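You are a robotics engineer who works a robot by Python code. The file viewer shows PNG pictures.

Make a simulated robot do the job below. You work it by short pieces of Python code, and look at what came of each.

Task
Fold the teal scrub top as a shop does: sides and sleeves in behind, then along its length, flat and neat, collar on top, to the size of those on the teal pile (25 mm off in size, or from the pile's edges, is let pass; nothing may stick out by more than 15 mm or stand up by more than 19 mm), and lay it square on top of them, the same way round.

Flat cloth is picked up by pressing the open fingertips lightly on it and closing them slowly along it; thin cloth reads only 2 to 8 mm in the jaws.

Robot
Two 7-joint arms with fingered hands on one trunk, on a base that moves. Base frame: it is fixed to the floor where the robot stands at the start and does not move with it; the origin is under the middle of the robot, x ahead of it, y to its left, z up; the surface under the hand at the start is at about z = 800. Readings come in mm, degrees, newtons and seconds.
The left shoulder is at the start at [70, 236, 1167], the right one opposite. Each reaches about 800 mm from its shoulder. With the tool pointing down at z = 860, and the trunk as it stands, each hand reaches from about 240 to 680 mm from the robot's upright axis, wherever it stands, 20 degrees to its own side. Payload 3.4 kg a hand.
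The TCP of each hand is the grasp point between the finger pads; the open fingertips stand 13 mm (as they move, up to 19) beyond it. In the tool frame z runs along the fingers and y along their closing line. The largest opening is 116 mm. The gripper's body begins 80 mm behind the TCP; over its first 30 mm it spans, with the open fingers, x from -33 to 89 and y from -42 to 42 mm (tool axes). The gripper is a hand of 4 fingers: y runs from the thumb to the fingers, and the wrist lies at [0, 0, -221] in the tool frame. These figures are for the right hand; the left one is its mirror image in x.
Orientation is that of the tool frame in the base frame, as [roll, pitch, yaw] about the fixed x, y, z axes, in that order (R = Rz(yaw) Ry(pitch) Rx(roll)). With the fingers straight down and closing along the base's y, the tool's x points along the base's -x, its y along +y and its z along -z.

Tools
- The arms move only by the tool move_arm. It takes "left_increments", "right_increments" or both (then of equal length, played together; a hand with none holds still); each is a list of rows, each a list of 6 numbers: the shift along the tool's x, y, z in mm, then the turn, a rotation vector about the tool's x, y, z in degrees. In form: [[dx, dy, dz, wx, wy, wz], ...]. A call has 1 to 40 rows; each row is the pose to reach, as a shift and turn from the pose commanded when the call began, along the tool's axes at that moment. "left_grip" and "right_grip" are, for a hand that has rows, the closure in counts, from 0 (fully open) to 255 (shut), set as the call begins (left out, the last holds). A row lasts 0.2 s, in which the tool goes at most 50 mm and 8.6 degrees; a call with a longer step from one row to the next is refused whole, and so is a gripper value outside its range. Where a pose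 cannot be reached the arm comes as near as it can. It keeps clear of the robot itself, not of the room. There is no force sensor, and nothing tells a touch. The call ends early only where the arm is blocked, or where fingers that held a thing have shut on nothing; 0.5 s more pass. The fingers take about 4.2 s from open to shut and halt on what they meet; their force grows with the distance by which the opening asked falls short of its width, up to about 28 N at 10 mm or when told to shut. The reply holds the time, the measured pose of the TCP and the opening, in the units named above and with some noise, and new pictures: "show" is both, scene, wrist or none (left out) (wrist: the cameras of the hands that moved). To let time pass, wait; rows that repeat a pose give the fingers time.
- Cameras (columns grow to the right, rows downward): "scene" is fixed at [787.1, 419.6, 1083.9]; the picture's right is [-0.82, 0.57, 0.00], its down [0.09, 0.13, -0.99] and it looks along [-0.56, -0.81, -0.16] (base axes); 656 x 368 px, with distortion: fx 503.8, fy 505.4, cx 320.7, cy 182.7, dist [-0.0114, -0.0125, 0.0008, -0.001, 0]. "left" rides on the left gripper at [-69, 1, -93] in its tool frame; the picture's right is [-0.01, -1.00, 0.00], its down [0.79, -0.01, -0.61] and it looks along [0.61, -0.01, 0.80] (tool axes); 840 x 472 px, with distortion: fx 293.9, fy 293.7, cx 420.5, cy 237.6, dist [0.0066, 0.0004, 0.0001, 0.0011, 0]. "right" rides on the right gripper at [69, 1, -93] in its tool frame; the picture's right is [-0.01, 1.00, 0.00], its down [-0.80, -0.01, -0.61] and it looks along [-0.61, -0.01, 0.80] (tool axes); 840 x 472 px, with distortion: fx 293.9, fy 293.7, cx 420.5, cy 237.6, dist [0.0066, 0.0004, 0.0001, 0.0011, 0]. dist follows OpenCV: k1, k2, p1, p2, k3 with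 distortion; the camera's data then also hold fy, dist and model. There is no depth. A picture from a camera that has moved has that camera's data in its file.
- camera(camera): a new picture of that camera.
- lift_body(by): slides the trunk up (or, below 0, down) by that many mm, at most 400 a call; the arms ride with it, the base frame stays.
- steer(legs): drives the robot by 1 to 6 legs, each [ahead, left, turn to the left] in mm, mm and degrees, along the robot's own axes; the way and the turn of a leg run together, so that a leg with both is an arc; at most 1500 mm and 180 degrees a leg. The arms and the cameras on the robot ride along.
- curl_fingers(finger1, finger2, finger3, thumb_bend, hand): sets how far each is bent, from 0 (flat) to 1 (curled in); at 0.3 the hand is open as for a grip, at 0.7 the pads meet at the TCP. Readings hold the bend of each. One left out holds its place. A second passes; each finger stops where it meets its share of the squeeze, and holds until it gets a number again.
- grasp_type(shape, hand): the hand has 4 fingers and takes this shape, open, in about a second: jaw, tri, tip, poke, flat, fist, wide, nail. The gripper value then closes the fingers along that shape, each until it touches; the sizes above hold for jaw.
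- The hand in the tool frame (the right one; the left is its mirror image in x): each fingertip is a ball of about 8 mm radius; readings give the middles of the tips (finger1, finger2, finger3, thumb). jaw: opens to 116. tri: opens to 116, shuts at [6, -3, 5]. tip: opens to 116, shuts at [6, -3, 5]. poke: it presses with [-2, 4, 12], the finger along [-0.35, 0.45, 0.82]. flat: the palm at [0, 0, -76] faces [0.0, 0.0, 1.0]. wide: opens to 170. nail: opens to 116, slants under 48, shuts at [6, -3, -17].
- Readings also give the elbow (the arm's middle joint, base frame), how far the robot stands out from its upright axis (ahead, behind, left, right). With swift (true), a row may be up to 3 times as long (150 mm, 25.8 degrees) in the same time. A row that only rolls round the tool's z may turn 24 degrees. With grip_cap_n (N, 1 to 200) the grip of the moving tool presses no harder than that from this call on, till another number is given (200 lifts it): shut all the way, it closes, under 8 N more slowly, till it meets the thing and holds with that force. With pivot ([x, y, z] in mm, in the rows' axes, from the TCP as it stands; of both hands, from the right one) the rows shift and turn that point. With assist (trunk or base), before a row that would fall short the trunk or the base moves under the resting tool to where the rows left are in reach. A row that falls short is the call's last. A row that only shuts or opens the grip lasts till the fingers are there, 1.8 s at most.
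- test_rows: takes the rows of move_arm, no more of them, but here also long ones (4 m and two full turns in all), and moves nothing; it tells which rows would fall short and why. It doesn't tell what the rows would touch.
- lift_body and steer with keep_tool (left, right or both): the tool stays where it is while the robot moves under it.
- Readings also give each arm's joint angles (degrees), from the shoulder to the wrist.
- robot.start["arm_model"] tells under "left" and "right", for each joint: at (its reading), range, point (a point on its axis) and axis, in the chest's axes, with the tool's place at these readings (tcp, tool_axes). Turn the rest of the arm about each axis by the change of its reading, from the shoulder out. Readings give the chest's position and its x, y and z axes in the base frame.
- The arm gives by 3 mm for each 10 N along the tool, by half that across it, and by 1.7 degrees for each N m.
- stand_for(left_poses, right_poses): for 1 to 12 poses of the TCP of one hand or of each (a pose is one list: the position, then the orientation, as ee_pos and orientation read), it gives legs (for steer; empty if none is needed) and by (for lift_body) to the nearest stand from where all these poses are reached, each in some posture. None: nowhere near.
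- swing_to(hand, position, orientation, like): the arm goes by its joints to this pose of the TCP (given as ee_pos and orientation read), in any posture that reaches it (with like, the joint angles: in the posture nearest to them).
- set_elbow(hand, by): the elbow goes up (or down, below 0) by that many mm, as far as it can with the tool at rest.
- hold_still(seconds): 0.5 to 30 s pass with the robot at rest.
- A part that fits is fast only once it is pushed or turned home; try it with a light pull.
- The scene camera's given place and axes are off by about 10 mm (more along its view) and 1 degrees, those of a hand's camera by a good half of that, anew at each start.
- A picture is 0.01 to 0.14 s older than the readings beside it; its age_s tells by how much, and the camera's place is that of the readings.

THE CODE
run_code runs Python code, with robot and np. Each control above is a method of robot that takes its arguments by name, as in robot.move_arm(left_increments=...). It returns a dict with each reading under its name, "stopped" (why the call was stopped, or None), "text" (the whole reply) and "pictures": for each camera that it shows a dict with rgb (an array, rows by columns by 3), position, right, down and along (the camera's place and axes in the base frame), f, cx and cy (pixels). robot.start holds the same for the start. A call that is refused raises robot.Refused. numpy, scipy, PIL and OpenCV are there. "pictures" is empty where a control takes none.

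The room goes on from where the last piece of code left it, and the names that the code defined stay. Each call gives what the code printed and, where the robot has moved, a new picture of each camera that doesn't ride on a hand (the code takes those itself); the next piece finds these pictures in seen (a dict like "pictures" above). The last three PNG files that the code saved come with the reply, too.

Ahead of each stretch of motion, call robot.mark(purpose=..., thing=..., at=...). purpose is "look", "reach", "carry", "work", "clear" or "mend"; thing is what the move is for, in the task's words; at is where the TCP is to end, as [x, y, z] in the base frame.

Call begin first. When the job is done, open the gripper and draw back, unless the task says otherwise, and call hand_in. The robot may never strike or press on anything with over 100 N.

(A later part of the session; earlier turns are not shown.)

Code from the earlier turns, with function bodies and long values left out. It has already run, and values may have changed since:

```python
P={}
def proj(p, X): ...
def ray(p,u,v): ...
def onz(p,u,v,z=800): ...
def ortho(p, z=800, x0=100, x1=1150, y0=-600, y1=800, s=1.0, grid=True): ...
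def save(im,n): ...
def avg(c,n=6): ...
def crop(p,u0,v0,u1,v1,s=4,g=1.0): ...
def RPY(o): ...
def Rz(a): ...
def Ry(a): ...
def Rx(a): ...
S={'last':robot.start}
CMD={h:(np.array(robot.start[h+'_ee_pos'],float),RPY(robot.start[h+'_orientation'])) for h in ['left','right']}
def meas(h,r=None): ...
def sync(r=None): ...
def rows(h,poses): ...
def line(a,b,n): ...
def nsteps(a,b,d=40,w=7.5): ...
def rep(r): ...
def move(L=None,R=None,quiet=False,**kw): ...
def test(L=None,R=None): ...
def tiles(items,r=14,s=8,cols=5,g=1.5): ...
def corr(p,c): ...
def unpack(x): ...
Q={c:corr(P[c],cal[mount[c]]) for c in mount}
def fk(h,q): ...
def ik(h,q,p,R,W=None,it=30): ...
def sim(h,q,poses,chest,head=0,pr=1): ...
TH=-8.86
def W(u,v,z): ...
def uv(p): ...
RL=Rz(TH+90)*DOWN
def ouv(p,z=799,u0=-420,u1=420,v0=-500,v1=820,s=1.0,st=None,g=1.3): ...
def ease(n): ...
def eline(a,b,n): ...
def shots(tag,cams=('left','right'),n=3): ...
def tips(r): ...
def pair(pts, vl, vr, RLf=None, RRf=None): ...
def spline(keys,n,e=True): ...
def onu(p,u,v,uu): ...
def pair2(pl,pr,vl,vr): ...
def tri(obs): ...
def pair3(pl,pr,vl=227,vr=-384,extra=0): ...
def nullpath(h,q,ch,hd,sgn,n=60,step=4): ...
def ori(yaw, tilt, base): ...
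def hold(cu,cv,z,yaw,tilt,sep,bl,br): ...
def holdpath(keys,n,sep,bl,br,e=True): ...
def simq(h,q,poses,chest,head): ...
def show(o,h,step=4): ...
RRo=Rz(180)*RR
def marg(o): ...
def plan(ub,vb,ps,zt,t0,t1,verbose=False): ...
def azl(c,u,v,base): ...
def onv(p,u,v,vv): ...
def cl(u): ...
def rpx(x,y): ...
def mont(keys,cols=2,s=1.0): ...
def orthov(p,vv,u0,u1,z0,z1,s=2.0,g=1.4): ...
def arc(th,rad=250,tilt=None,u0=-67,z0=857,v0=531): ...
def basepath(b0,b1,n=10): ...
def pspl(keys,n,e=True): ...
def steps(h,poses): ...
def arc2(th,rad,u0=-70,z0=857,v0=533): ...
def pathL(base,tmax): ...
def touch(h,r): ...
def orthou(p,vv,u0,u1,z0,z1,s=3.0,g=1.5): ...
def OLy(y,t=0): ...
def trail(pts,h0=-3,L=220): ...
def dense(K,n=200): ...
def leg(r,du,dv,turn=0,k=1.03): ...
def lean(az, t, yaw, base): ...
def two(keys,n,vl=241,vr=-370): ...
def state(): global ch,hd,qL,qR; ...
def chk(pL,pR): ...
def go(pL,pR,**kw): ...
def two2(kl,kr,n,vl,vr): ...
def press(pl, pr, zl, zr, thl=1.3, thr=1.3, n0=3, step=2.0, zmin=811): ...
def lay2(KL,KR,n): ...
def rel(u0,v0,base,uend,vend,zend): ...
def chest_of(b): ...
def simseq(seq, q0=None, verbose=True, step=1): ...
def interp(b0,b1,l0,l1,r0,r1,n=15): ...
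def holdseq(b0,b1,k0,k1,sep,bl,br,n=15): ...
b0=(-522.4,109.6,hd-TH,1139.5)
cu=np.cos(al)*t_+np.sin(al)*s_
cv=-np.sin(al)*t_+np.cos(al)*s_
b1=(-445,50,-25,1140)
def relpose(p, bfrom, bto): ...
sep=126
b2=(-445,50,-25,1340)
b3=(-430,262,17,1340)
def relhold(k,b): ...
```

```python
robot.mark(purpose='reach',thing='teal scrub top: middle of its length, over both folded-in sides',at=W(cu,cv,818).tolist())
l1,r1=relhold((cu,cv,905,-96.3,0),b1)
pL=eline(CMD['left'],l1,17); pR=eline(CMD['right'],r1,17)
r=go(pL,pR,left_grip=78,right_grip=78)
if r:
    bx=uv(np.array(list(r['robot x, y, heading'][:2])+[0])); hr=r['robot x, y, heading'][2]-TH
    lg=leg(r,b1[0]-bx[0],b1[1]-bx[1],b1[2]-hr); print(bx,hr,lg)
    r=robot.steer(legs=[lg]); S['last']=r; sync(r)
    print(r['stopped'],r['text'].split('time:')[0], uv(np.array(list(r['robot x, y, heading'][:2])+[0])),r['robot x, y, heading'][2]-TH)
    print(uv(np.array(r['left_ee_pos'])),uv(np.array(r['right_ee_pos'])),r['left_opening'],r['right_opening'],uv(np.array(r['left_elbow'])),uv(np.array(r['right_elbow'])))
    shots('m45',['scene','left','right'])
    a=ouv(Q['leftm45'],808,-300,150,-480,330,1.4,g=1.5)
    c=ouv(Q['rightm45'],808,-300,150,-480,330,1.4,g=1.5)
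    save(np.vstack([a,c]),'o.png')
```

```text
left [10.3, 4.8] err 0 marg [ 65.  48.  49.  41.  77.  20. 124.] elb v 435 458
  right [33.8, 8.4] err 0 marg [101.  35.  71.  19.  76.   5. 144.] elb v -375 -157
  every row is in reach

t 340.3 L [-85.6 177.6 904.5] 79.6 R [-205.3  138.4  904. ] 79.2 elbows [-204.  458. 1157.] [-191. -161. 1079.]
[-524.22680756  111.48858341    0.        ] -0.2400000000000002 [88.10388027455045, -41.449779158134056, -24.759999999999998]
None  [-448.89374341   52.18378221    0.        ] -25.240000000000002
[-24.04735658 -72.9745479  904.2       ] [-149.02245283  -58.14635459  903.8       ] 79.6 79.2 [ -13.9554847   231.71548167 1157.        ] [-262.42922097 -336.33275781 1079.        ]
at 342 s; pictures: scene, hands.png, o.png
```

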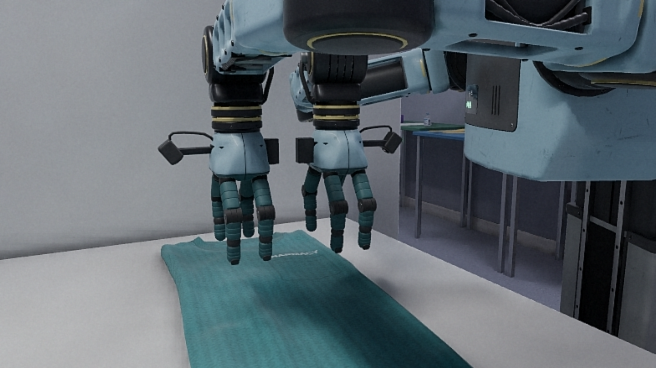

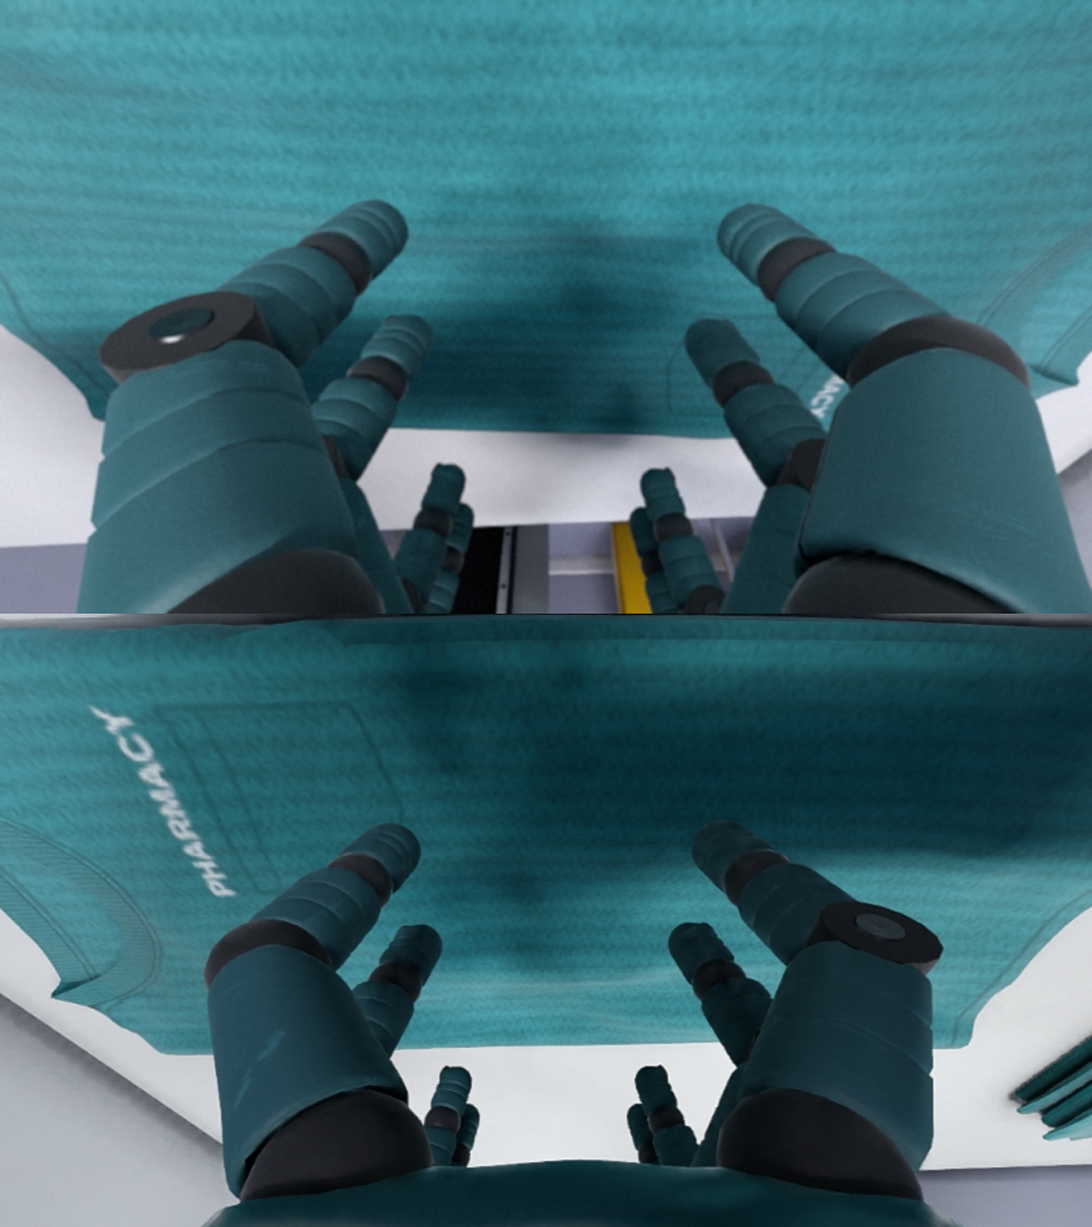

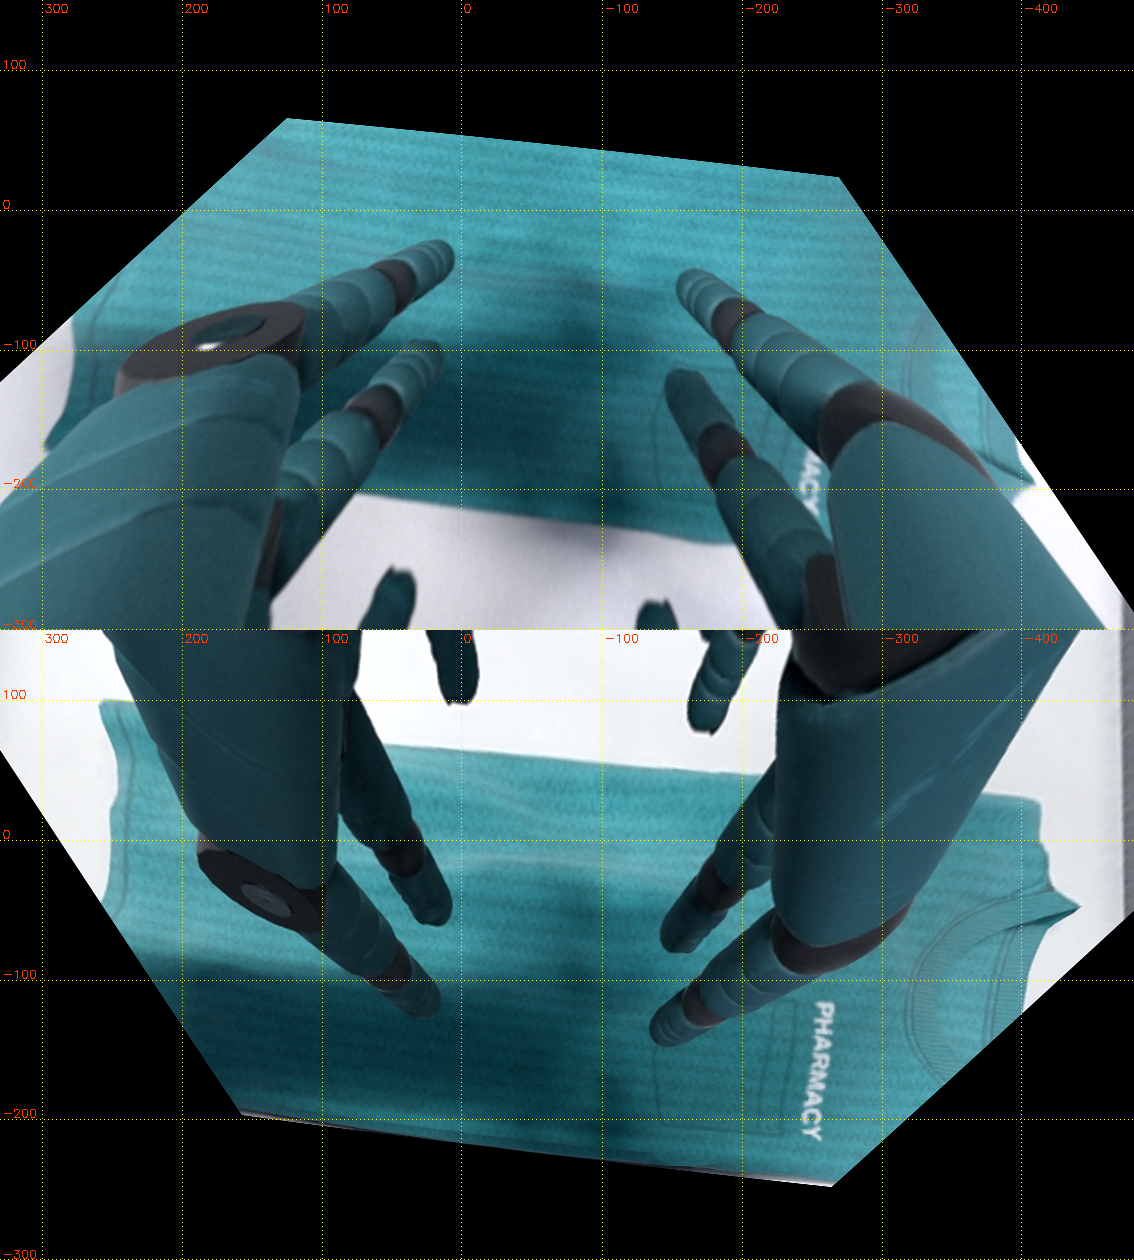

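```python
print(r['left_fingertips'],r['right_fingertips'])
cu,cv,yw=-82,-63,-96.2
l,r_=hold(cu,cv,820,yw,0,sep,RL,RRo)
a=uv(l[0]); b=uv(r_[0]); print(a,b)
r=press((a[0],a[1],l[1]),(b[0],b[1],r_[1]),821,821,thl=1.7,thr=1.7,n0=5)
print(r['left_fingertips'],r['right_fingertips'],r['left_orientation'],r['right_orientation'])
shots('m46',['scene','left','right'])
save(crop(P['scenem46'],150,180,450,368,4,1.5),'sc.png')
```

```text
[[-18.7, 48.0, 4.6], [19.1, 48.6, 4.7], [18.8, -48.0, 4.9], [-19.4, -48.2, 5.4]] [[19.1, 47.6, 4.9], [-18.4, 49.2, 5.4], [-18.8, -48.2, 5.2], [18.6, -47.9, 4.5]]
[-19.36848927 -69.80395941 820.        ] [-144.63151073  -56.19604059  820.        ]
821 0.1 821 0.3
819.0 0.4 819.0 0.0
817.0 0.3 817.0 0.7
815.0 1.6 815.0 1.5
813.0 3.0 813.0 3.0
[[-19.0, 48.4, 4.6], [19.0, 47.7, 4.4], [18.8, -48.0, 4.9], [-18.2, -49.0, 4.5]] [[19.1, 47.6, 4.9], [-18.4, 49.2, 5.4], [-18.8, -48.2, 5.2], [17.6, -47.9, 5.2]] [-180.0, 0.2, 164.8] [-180.0, 0.1, 164.8]
at 347 s; pictures: scene, hands.png, sc.png
```

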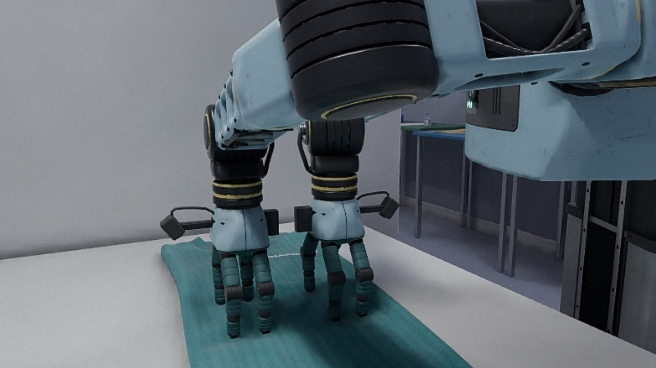

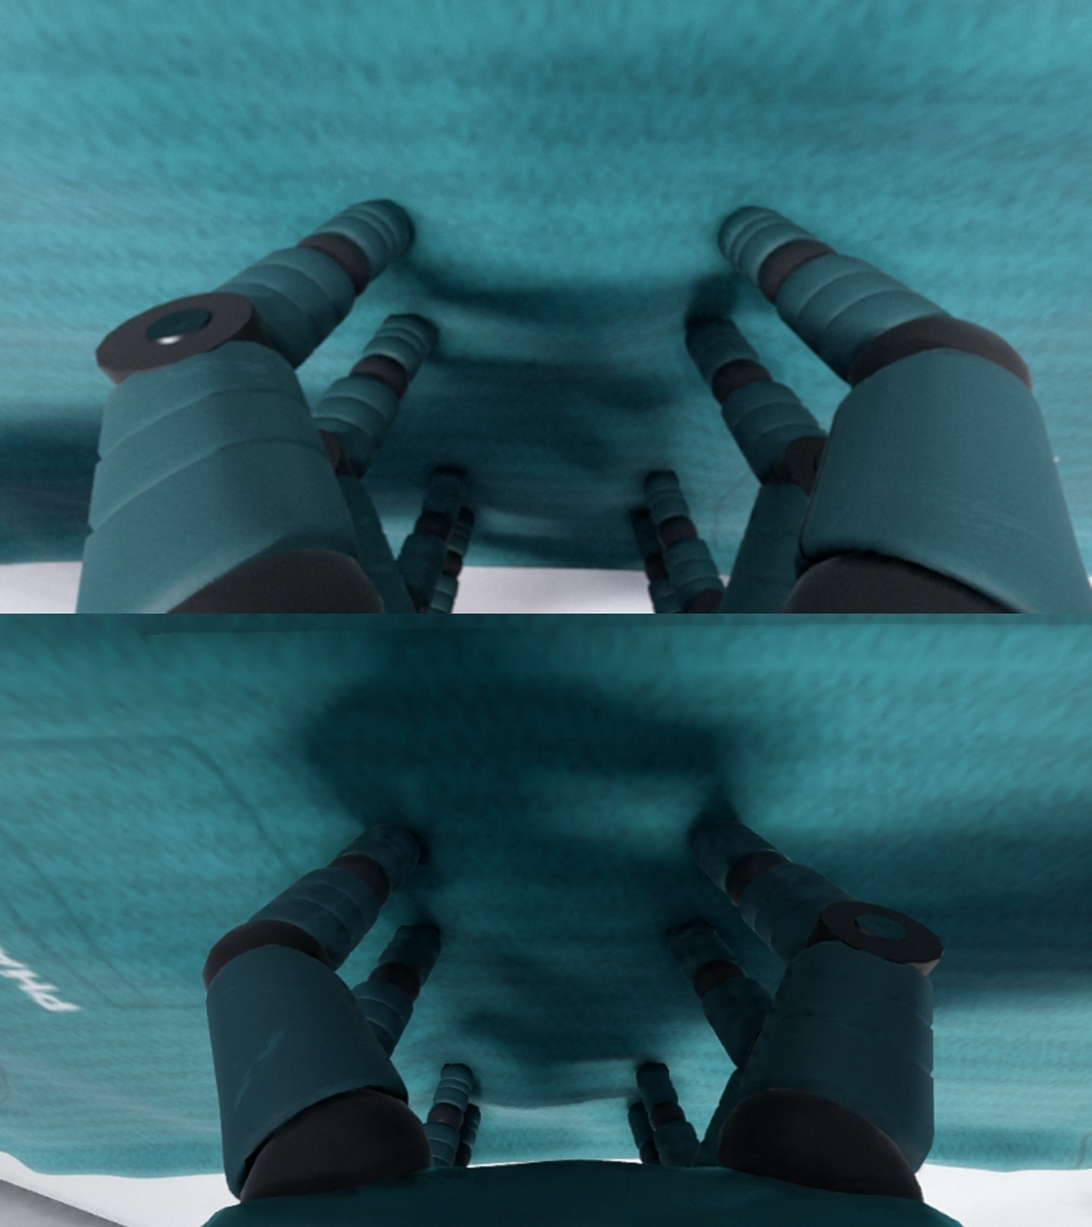

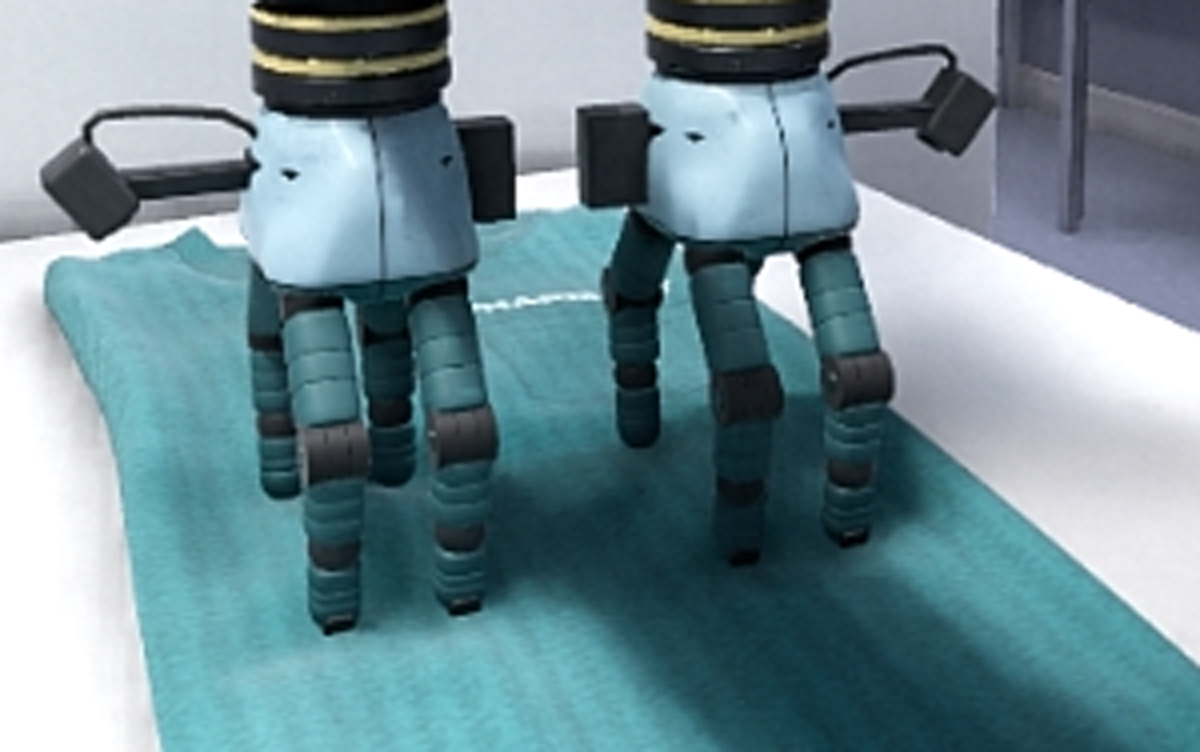

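```python
r=move([CMD['left']]*2,[CMD['right']]*2,quiet=True,left_grip=255,right_grip=255)
print(r['time'],r['left_opening'],r['left_fingertips'],r['right_opening'],r['right_fingertips'],uv(np.array(r['left_ee_pos'])),uv(np.array(r['right_ee_pos'])))
shots('m47',['scene','left','right'])
save(crop(P['scenem47'],150,180,480,368,4,1.5),'sc.png')
```

```text
351.9 12.2 [[-19.0, 18.9, 2.9], [19.6, 12.9, 2.1], [19.1, -6.7, -0.4], [-18.1, -0.6, 1.2]] 18.1 [[19.2, 10.5, 1.1], [-18.9, 14.9, 1.8], [-18.6, -6.6, 1.4], [18.3, -9.3, 0.1]] [-20.13111674 -69.53026779 815.2       ] [-144.94318469  -56.39719152  815.2       ]
at 353 s; pictures: scene, hands.png, sc.png
```

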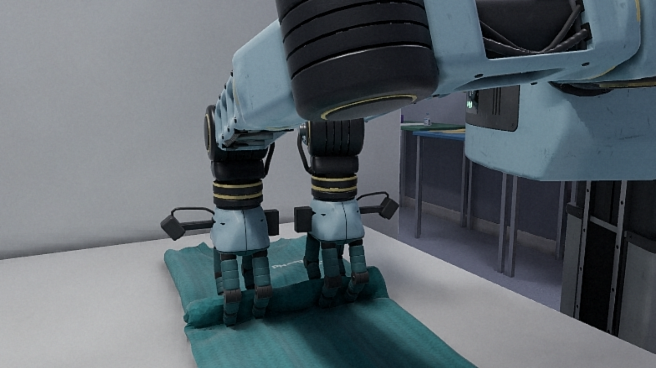

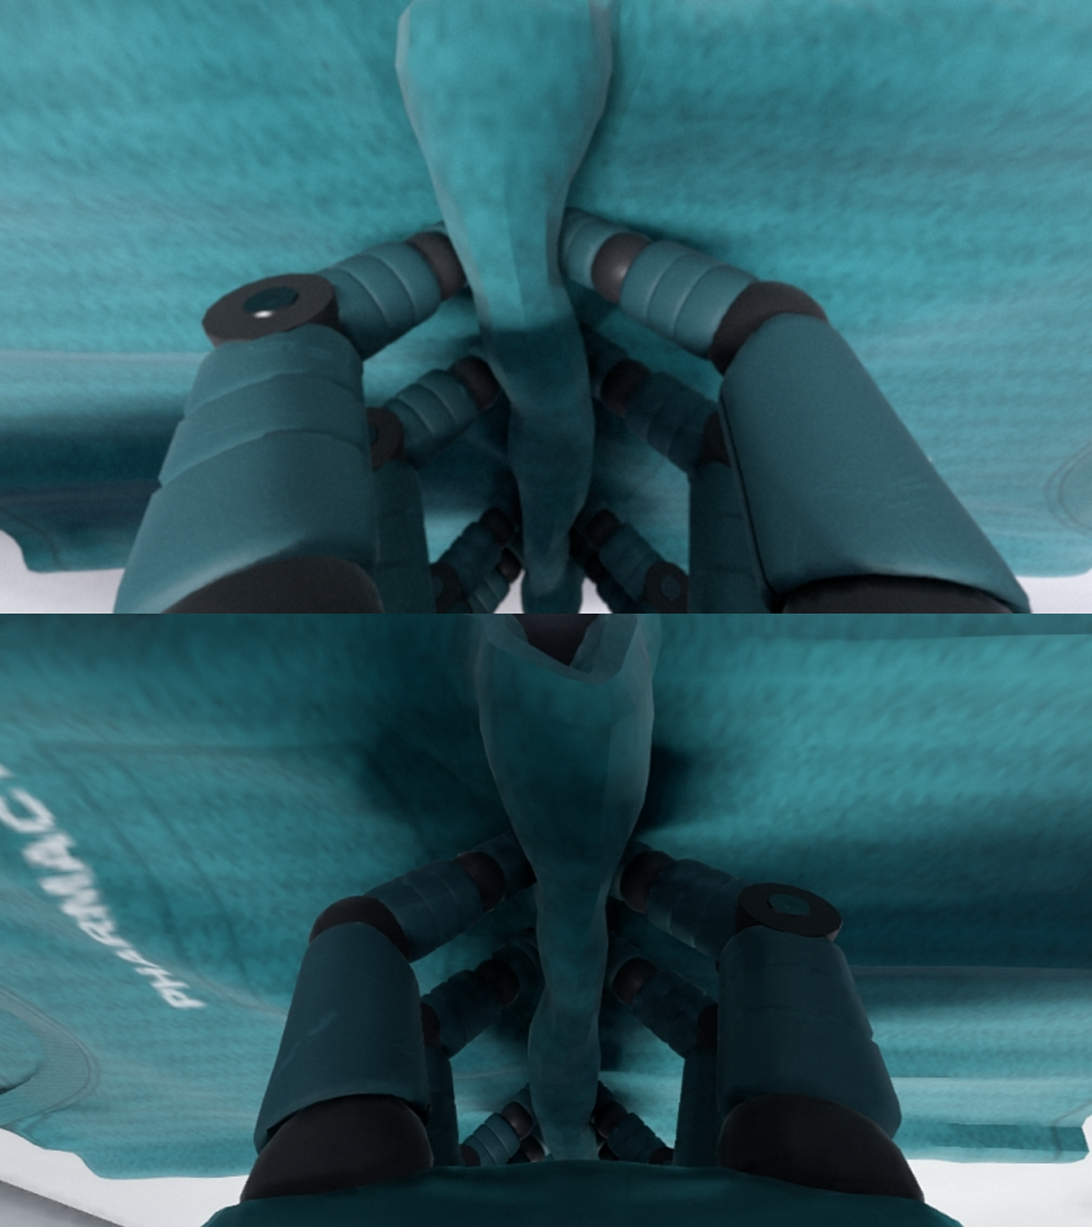

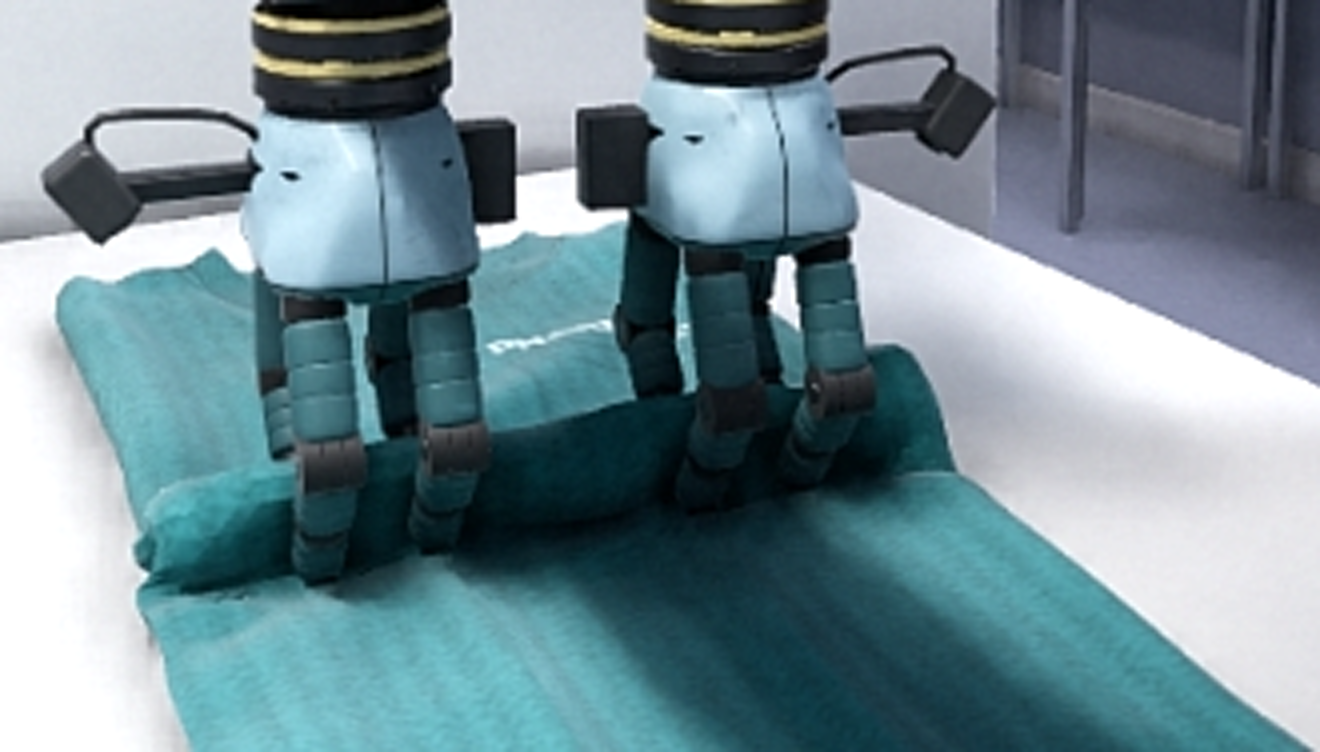

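```python
robot.mark(purpose='work',thing='teal scrub top: lift its middle to fold it along its length',at=W(cu,cv,1165).tolist())
r=robot.lift_body(by=200); S['last']=r; sync(r)
print(r['stopped'],r['time'],r['left_opening'],r['left_fingertips'],r['right_opening'],r['right_fingertips'],uv(np.array(r['left_ee_pos'])),uv(np.array(r['right_ee_pos'])),r['chest position'])
shots('m48',['scene','left','right'])
save(crop(P['scenem48'],120,80,500,368,3.4,1.6),'sc.png')
```

```text
None 356.0 9.7 [[-19.4, 18.4, 2.9], [19.6, 12.9, 2.1], [18.9, -6.1, -0.3], [-19.2, -0.1, 2.1]] 17.9 [[19.2, 10.5, 1.1], [-18.9, 14.9, 1.8], [-18.6, -6.6, 1.4], [18.3, -9.3, 0.1]] [ -19.16484556  -69.88568305 1012.5       ] [-144.12192646  -56.47158854 1012.4       ] [110.4, 52.1, 1338.8]
at 356 s; pictures: scene, hands.png, sc.png
```

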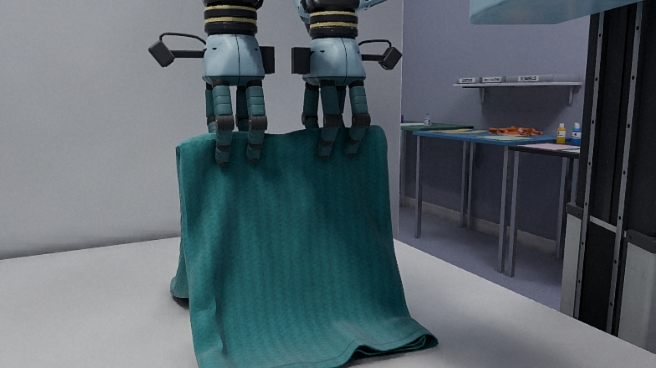

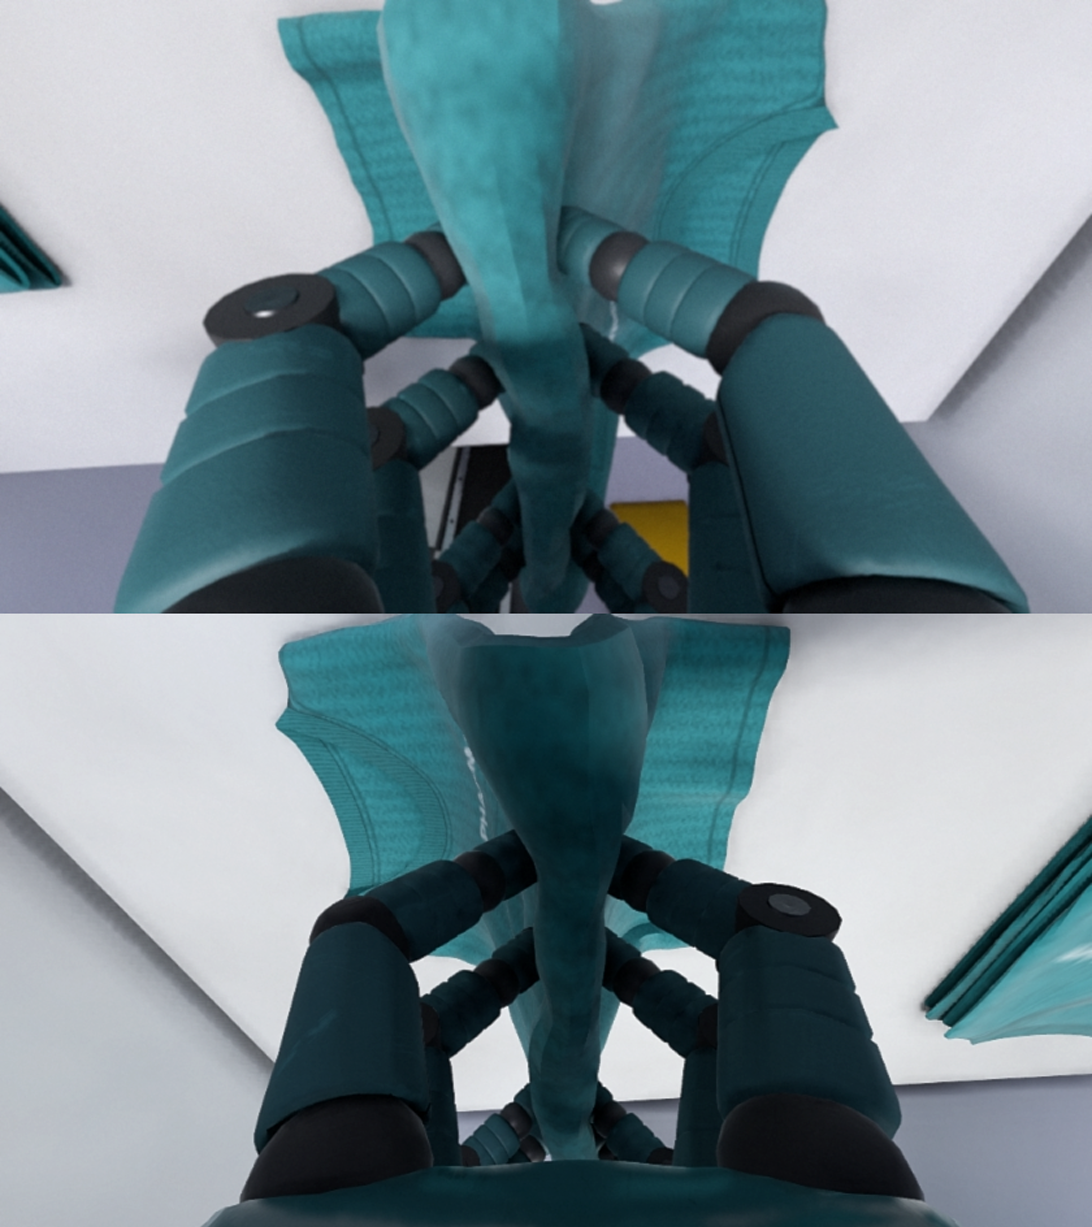

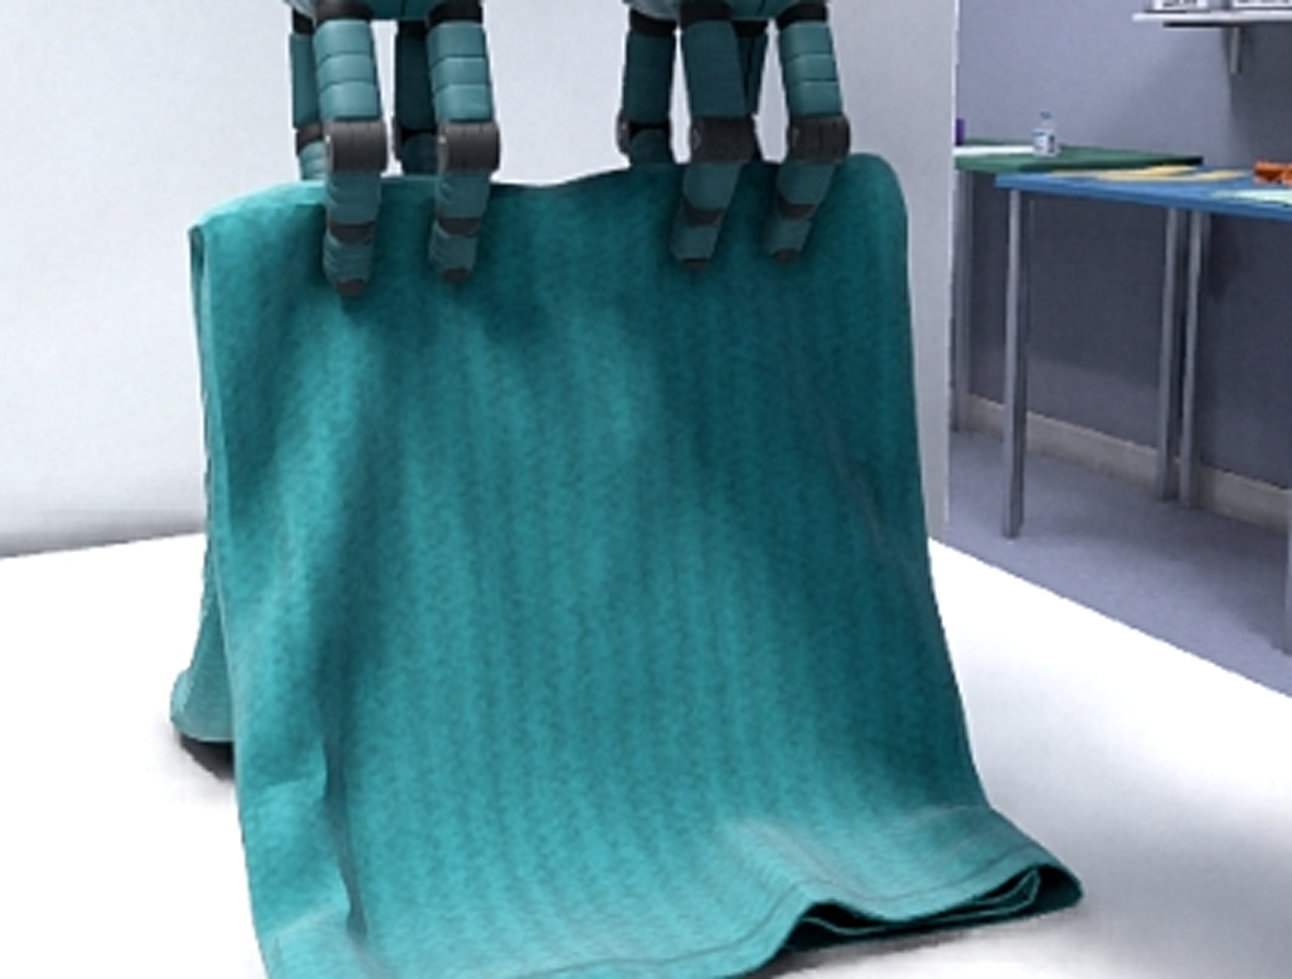

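```python
a=ouv(Q['leftm48'],808,-280,120,-330,200,1.6,g=1.5)
c=ouv(Q['rightm48'],808,-280,120,-330,200,1.6,g=1.7)
save(np.vstack([a,c]),'o.png')
save(orthov(Q['scenem48'],-55,-300,130,790,1080,2.5,1.7),'o2.png')
```

```text
Traceback (most recent call last):
  File "code164", line 4, in <module>
    save(orthov(Q['scenem48'],-55,-300,130,790,1080,2.5,1.7),'o2.png')
         ~~~~~~^^^^^^^^^^^^^^^^^^^^^^^^^^^^^^^^^^^^^^^^^^^^^
  File "code75", line 11, in orthov
    x=int((u1-u)*s); im[::4,x]=(255,255,0); cv2.putText(im,str(u),(x+2,12),cv2.FONT_HERSHEY_SIMPLEX,0.4,(255,50,0),1)
                     ~~^^^^^^^
IndexError: index 1075 is out of bounds for axis 1 with size 1075
at 356 s; pictures: o.png
```

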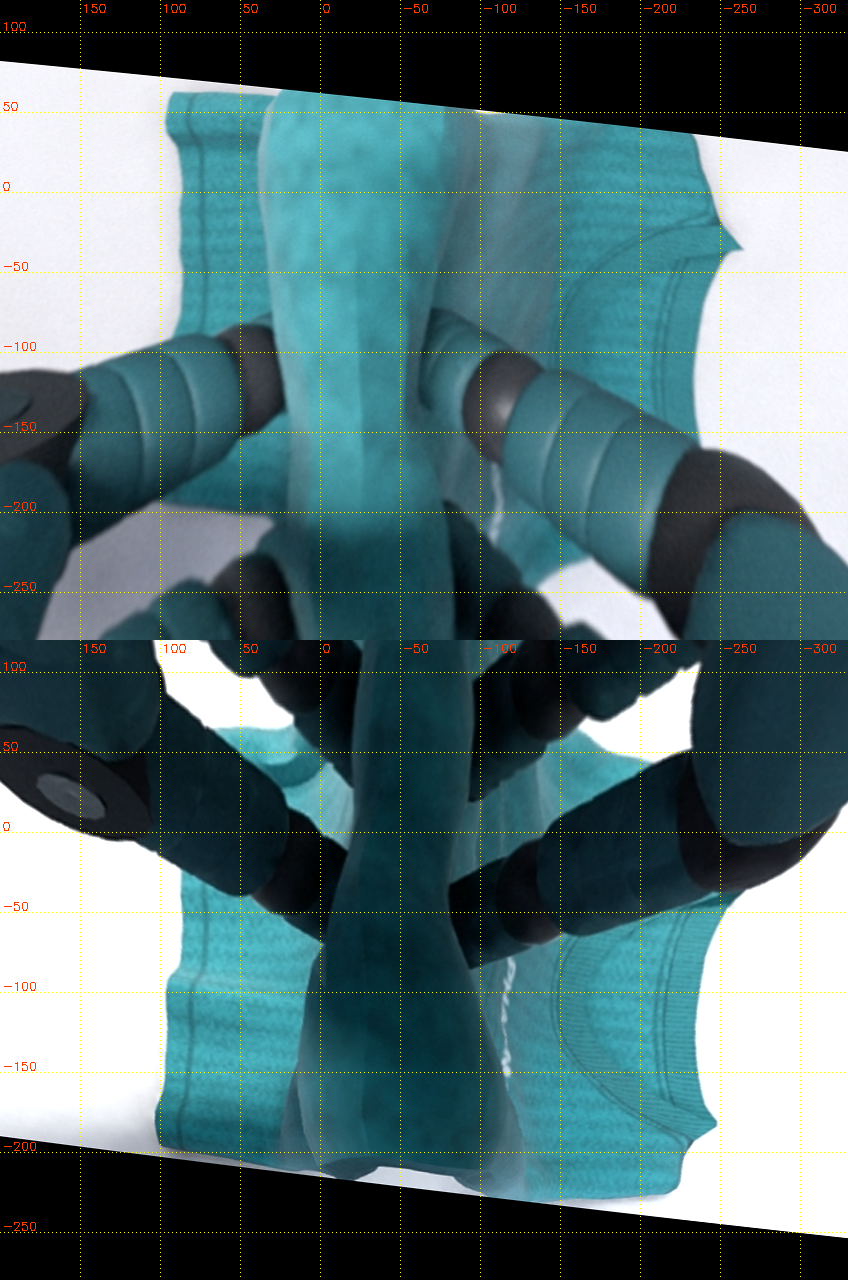

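```python
pl,pr=uv(CMD['left'][0]),uv(CMD['right'][0]); c=(pl+pr)/2; sep=float(np.linalg.norm((pl-pr)[:2])); yw=np.degrees(np.arctan2(pl[1]-pr[1],pl[0]-pr[0]))-90; print(c,sep,yw)
sep=126
pL,pR=holdpath([(c[0],c[1],c[2],yw,0),(c[0],c[1],1160,yw,0)],12,sep,RL,RRo)
r=go(pL,pR)
if r:
    shots('m49',['scene','left','right'])
    save(crop(P['scenem49'],120,0,500,368,3,1.6),'sc.png')
    save(orthov(Q['scenem49'],-55,-290,130,790,1200,2.2,1.7),'o2.png')
```

```text
[ -81.64338601  -63.1786358  1012.45      ] 125.67501740600636 -96.12721520307855
  left [15.3, 0.2] err 0 marg [ 70.  52.  44.  42.  69.  25. 171.] elb v 225 235
  right [15.3, 0.2] err 0 marg [ 89.  34.  56.  31.  77.  10. 158.] elb v -335 -331
  every row is in reach

t 359.4 L [ -18.9  -69.4 1160.2] 9.7 R [-144.6  -56.6 1160.4] 17.9 elbows [ -17.  236. 1380.] [-255. -336. 1335.]
at 360 s; pictures: scene, hands.png, sc.png, o2.png
```

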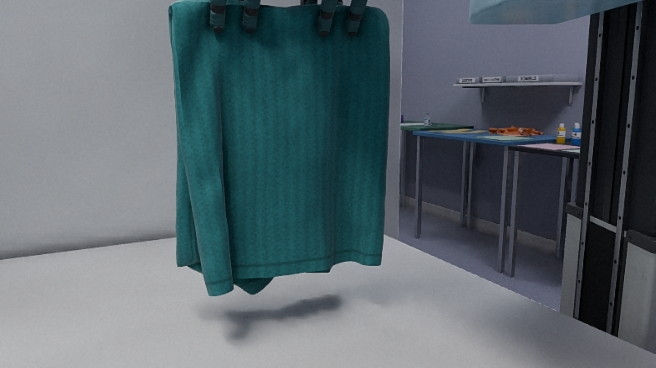

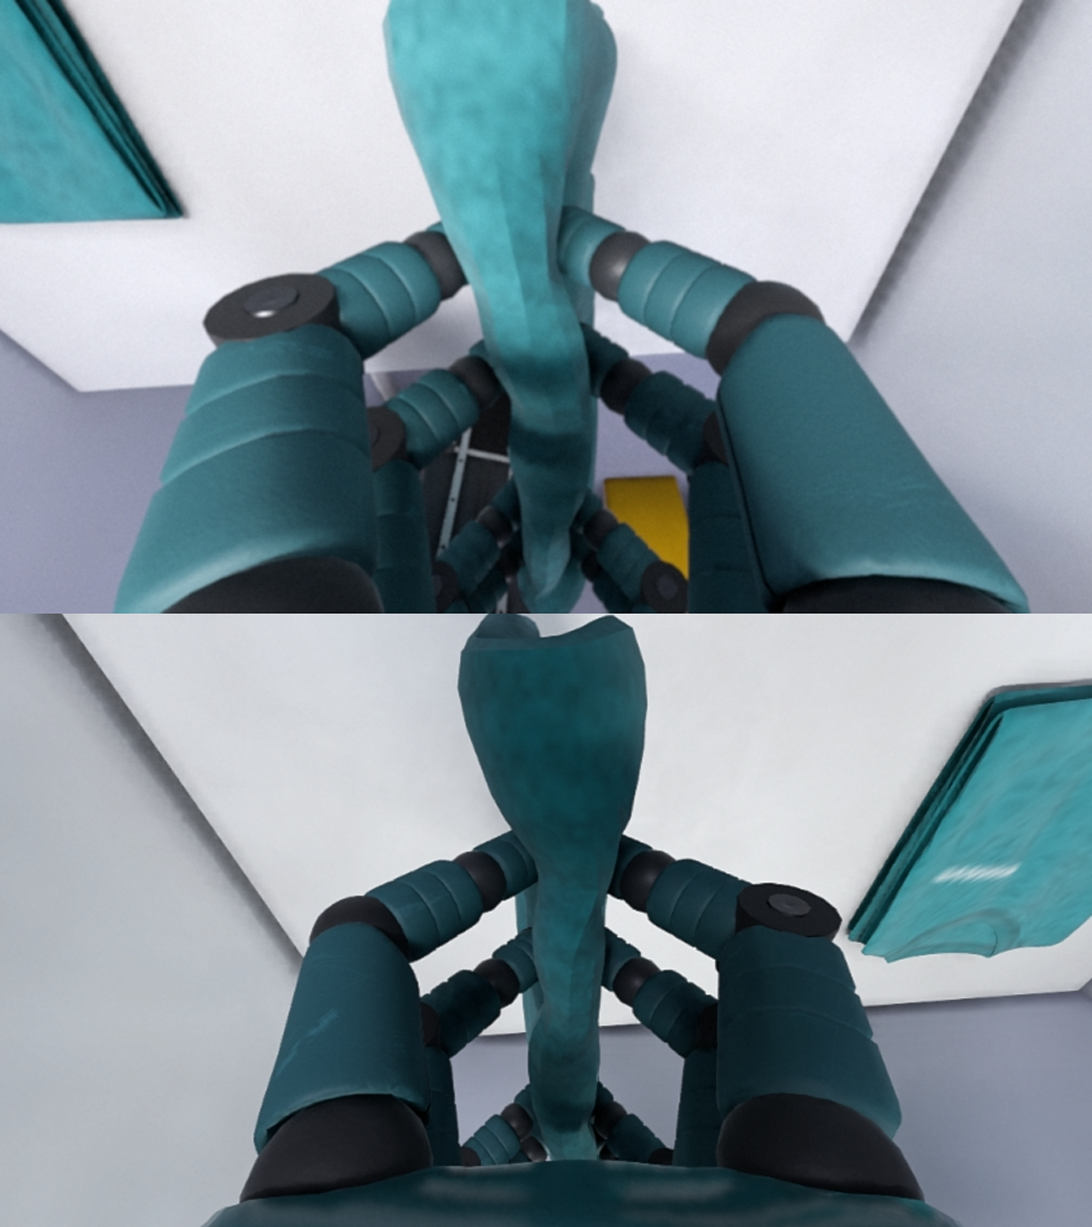

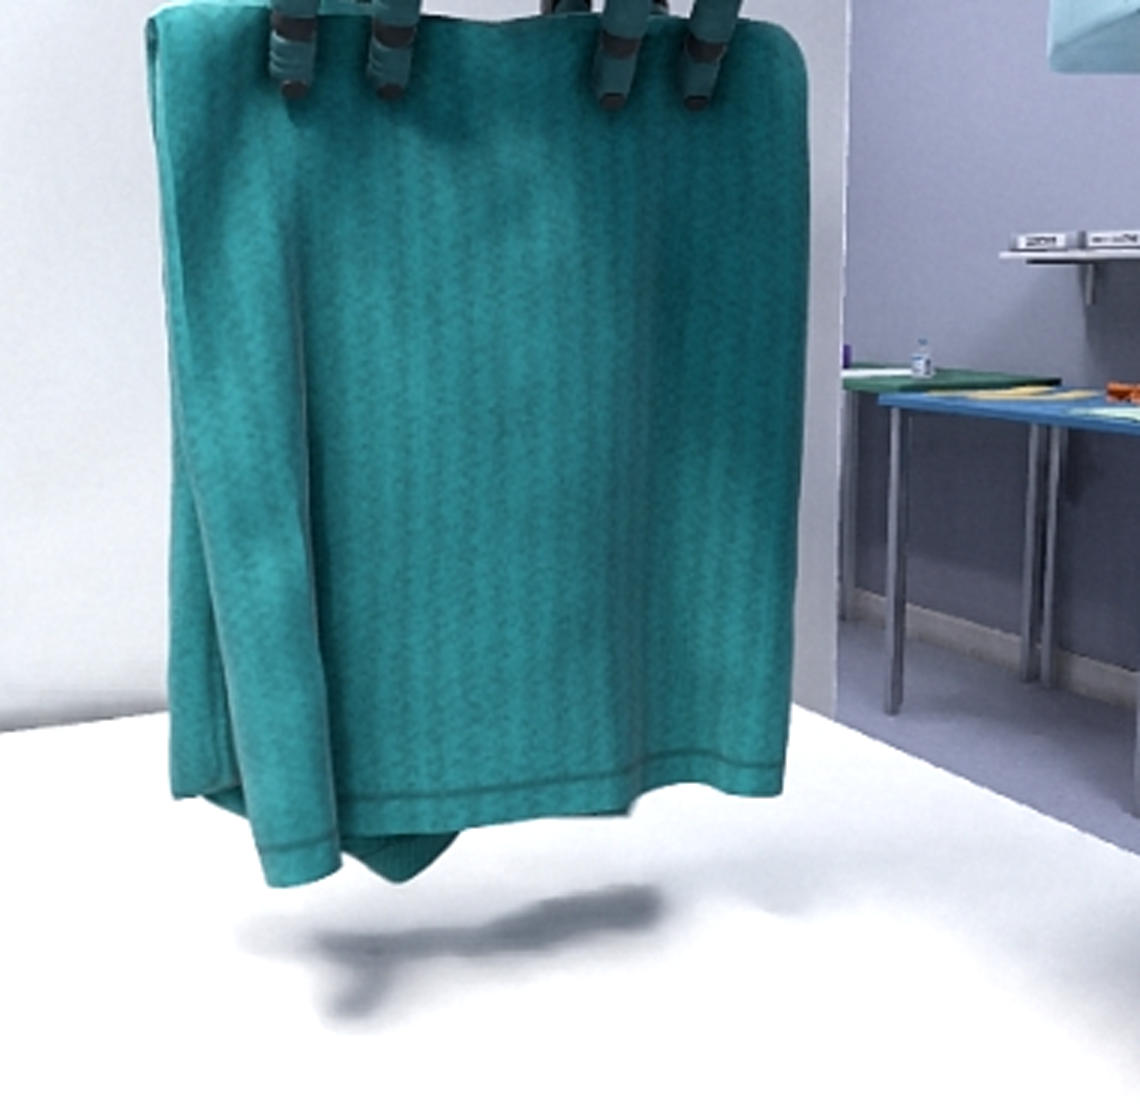

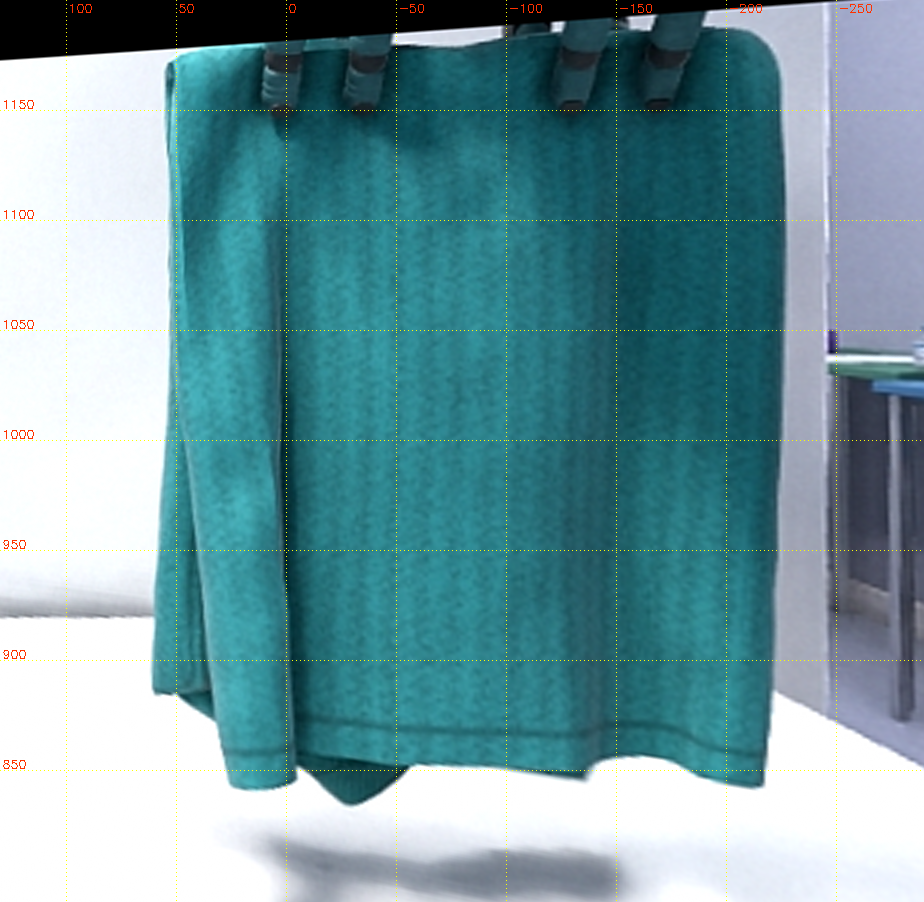

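```python
robot.mark(purpose='carry',thing='teal scrub top: onto the teal pile',at=W(-65,520,862).tolist())
pL,pR=holdpath([(c[0],c[1],1160,yw,0),(c[0]+20,c[1]-8,1188,-44.6,12)],16,sep,RL,RRo)
r=go(pL,pR)
if r:
    shots('m50',['scene','left','right'])
    save(crop(P['scenem50'],120,0,500,368,3,1.6),'sc.png')
```

```text
left [4.2, 4.1] err 0 marg [ 65.  54.  53.  23.  77.  26. 116.] elb v 238 310
  right [6.1, 4.1] err 0 marg [ 76.  36.  66.  32.  72.  12. 105.] elb v -356 -337
  every row is in reach

t 363.9 L [ -17.1  -25.8 1188.4] 9.3 R [-106.4 -115.5 1188.8] 17.7 elbows [ -28.  310. 1390.] [-272. -357. 1372.]
at 365 s; pictures: scene, hands.png, sc.png
```

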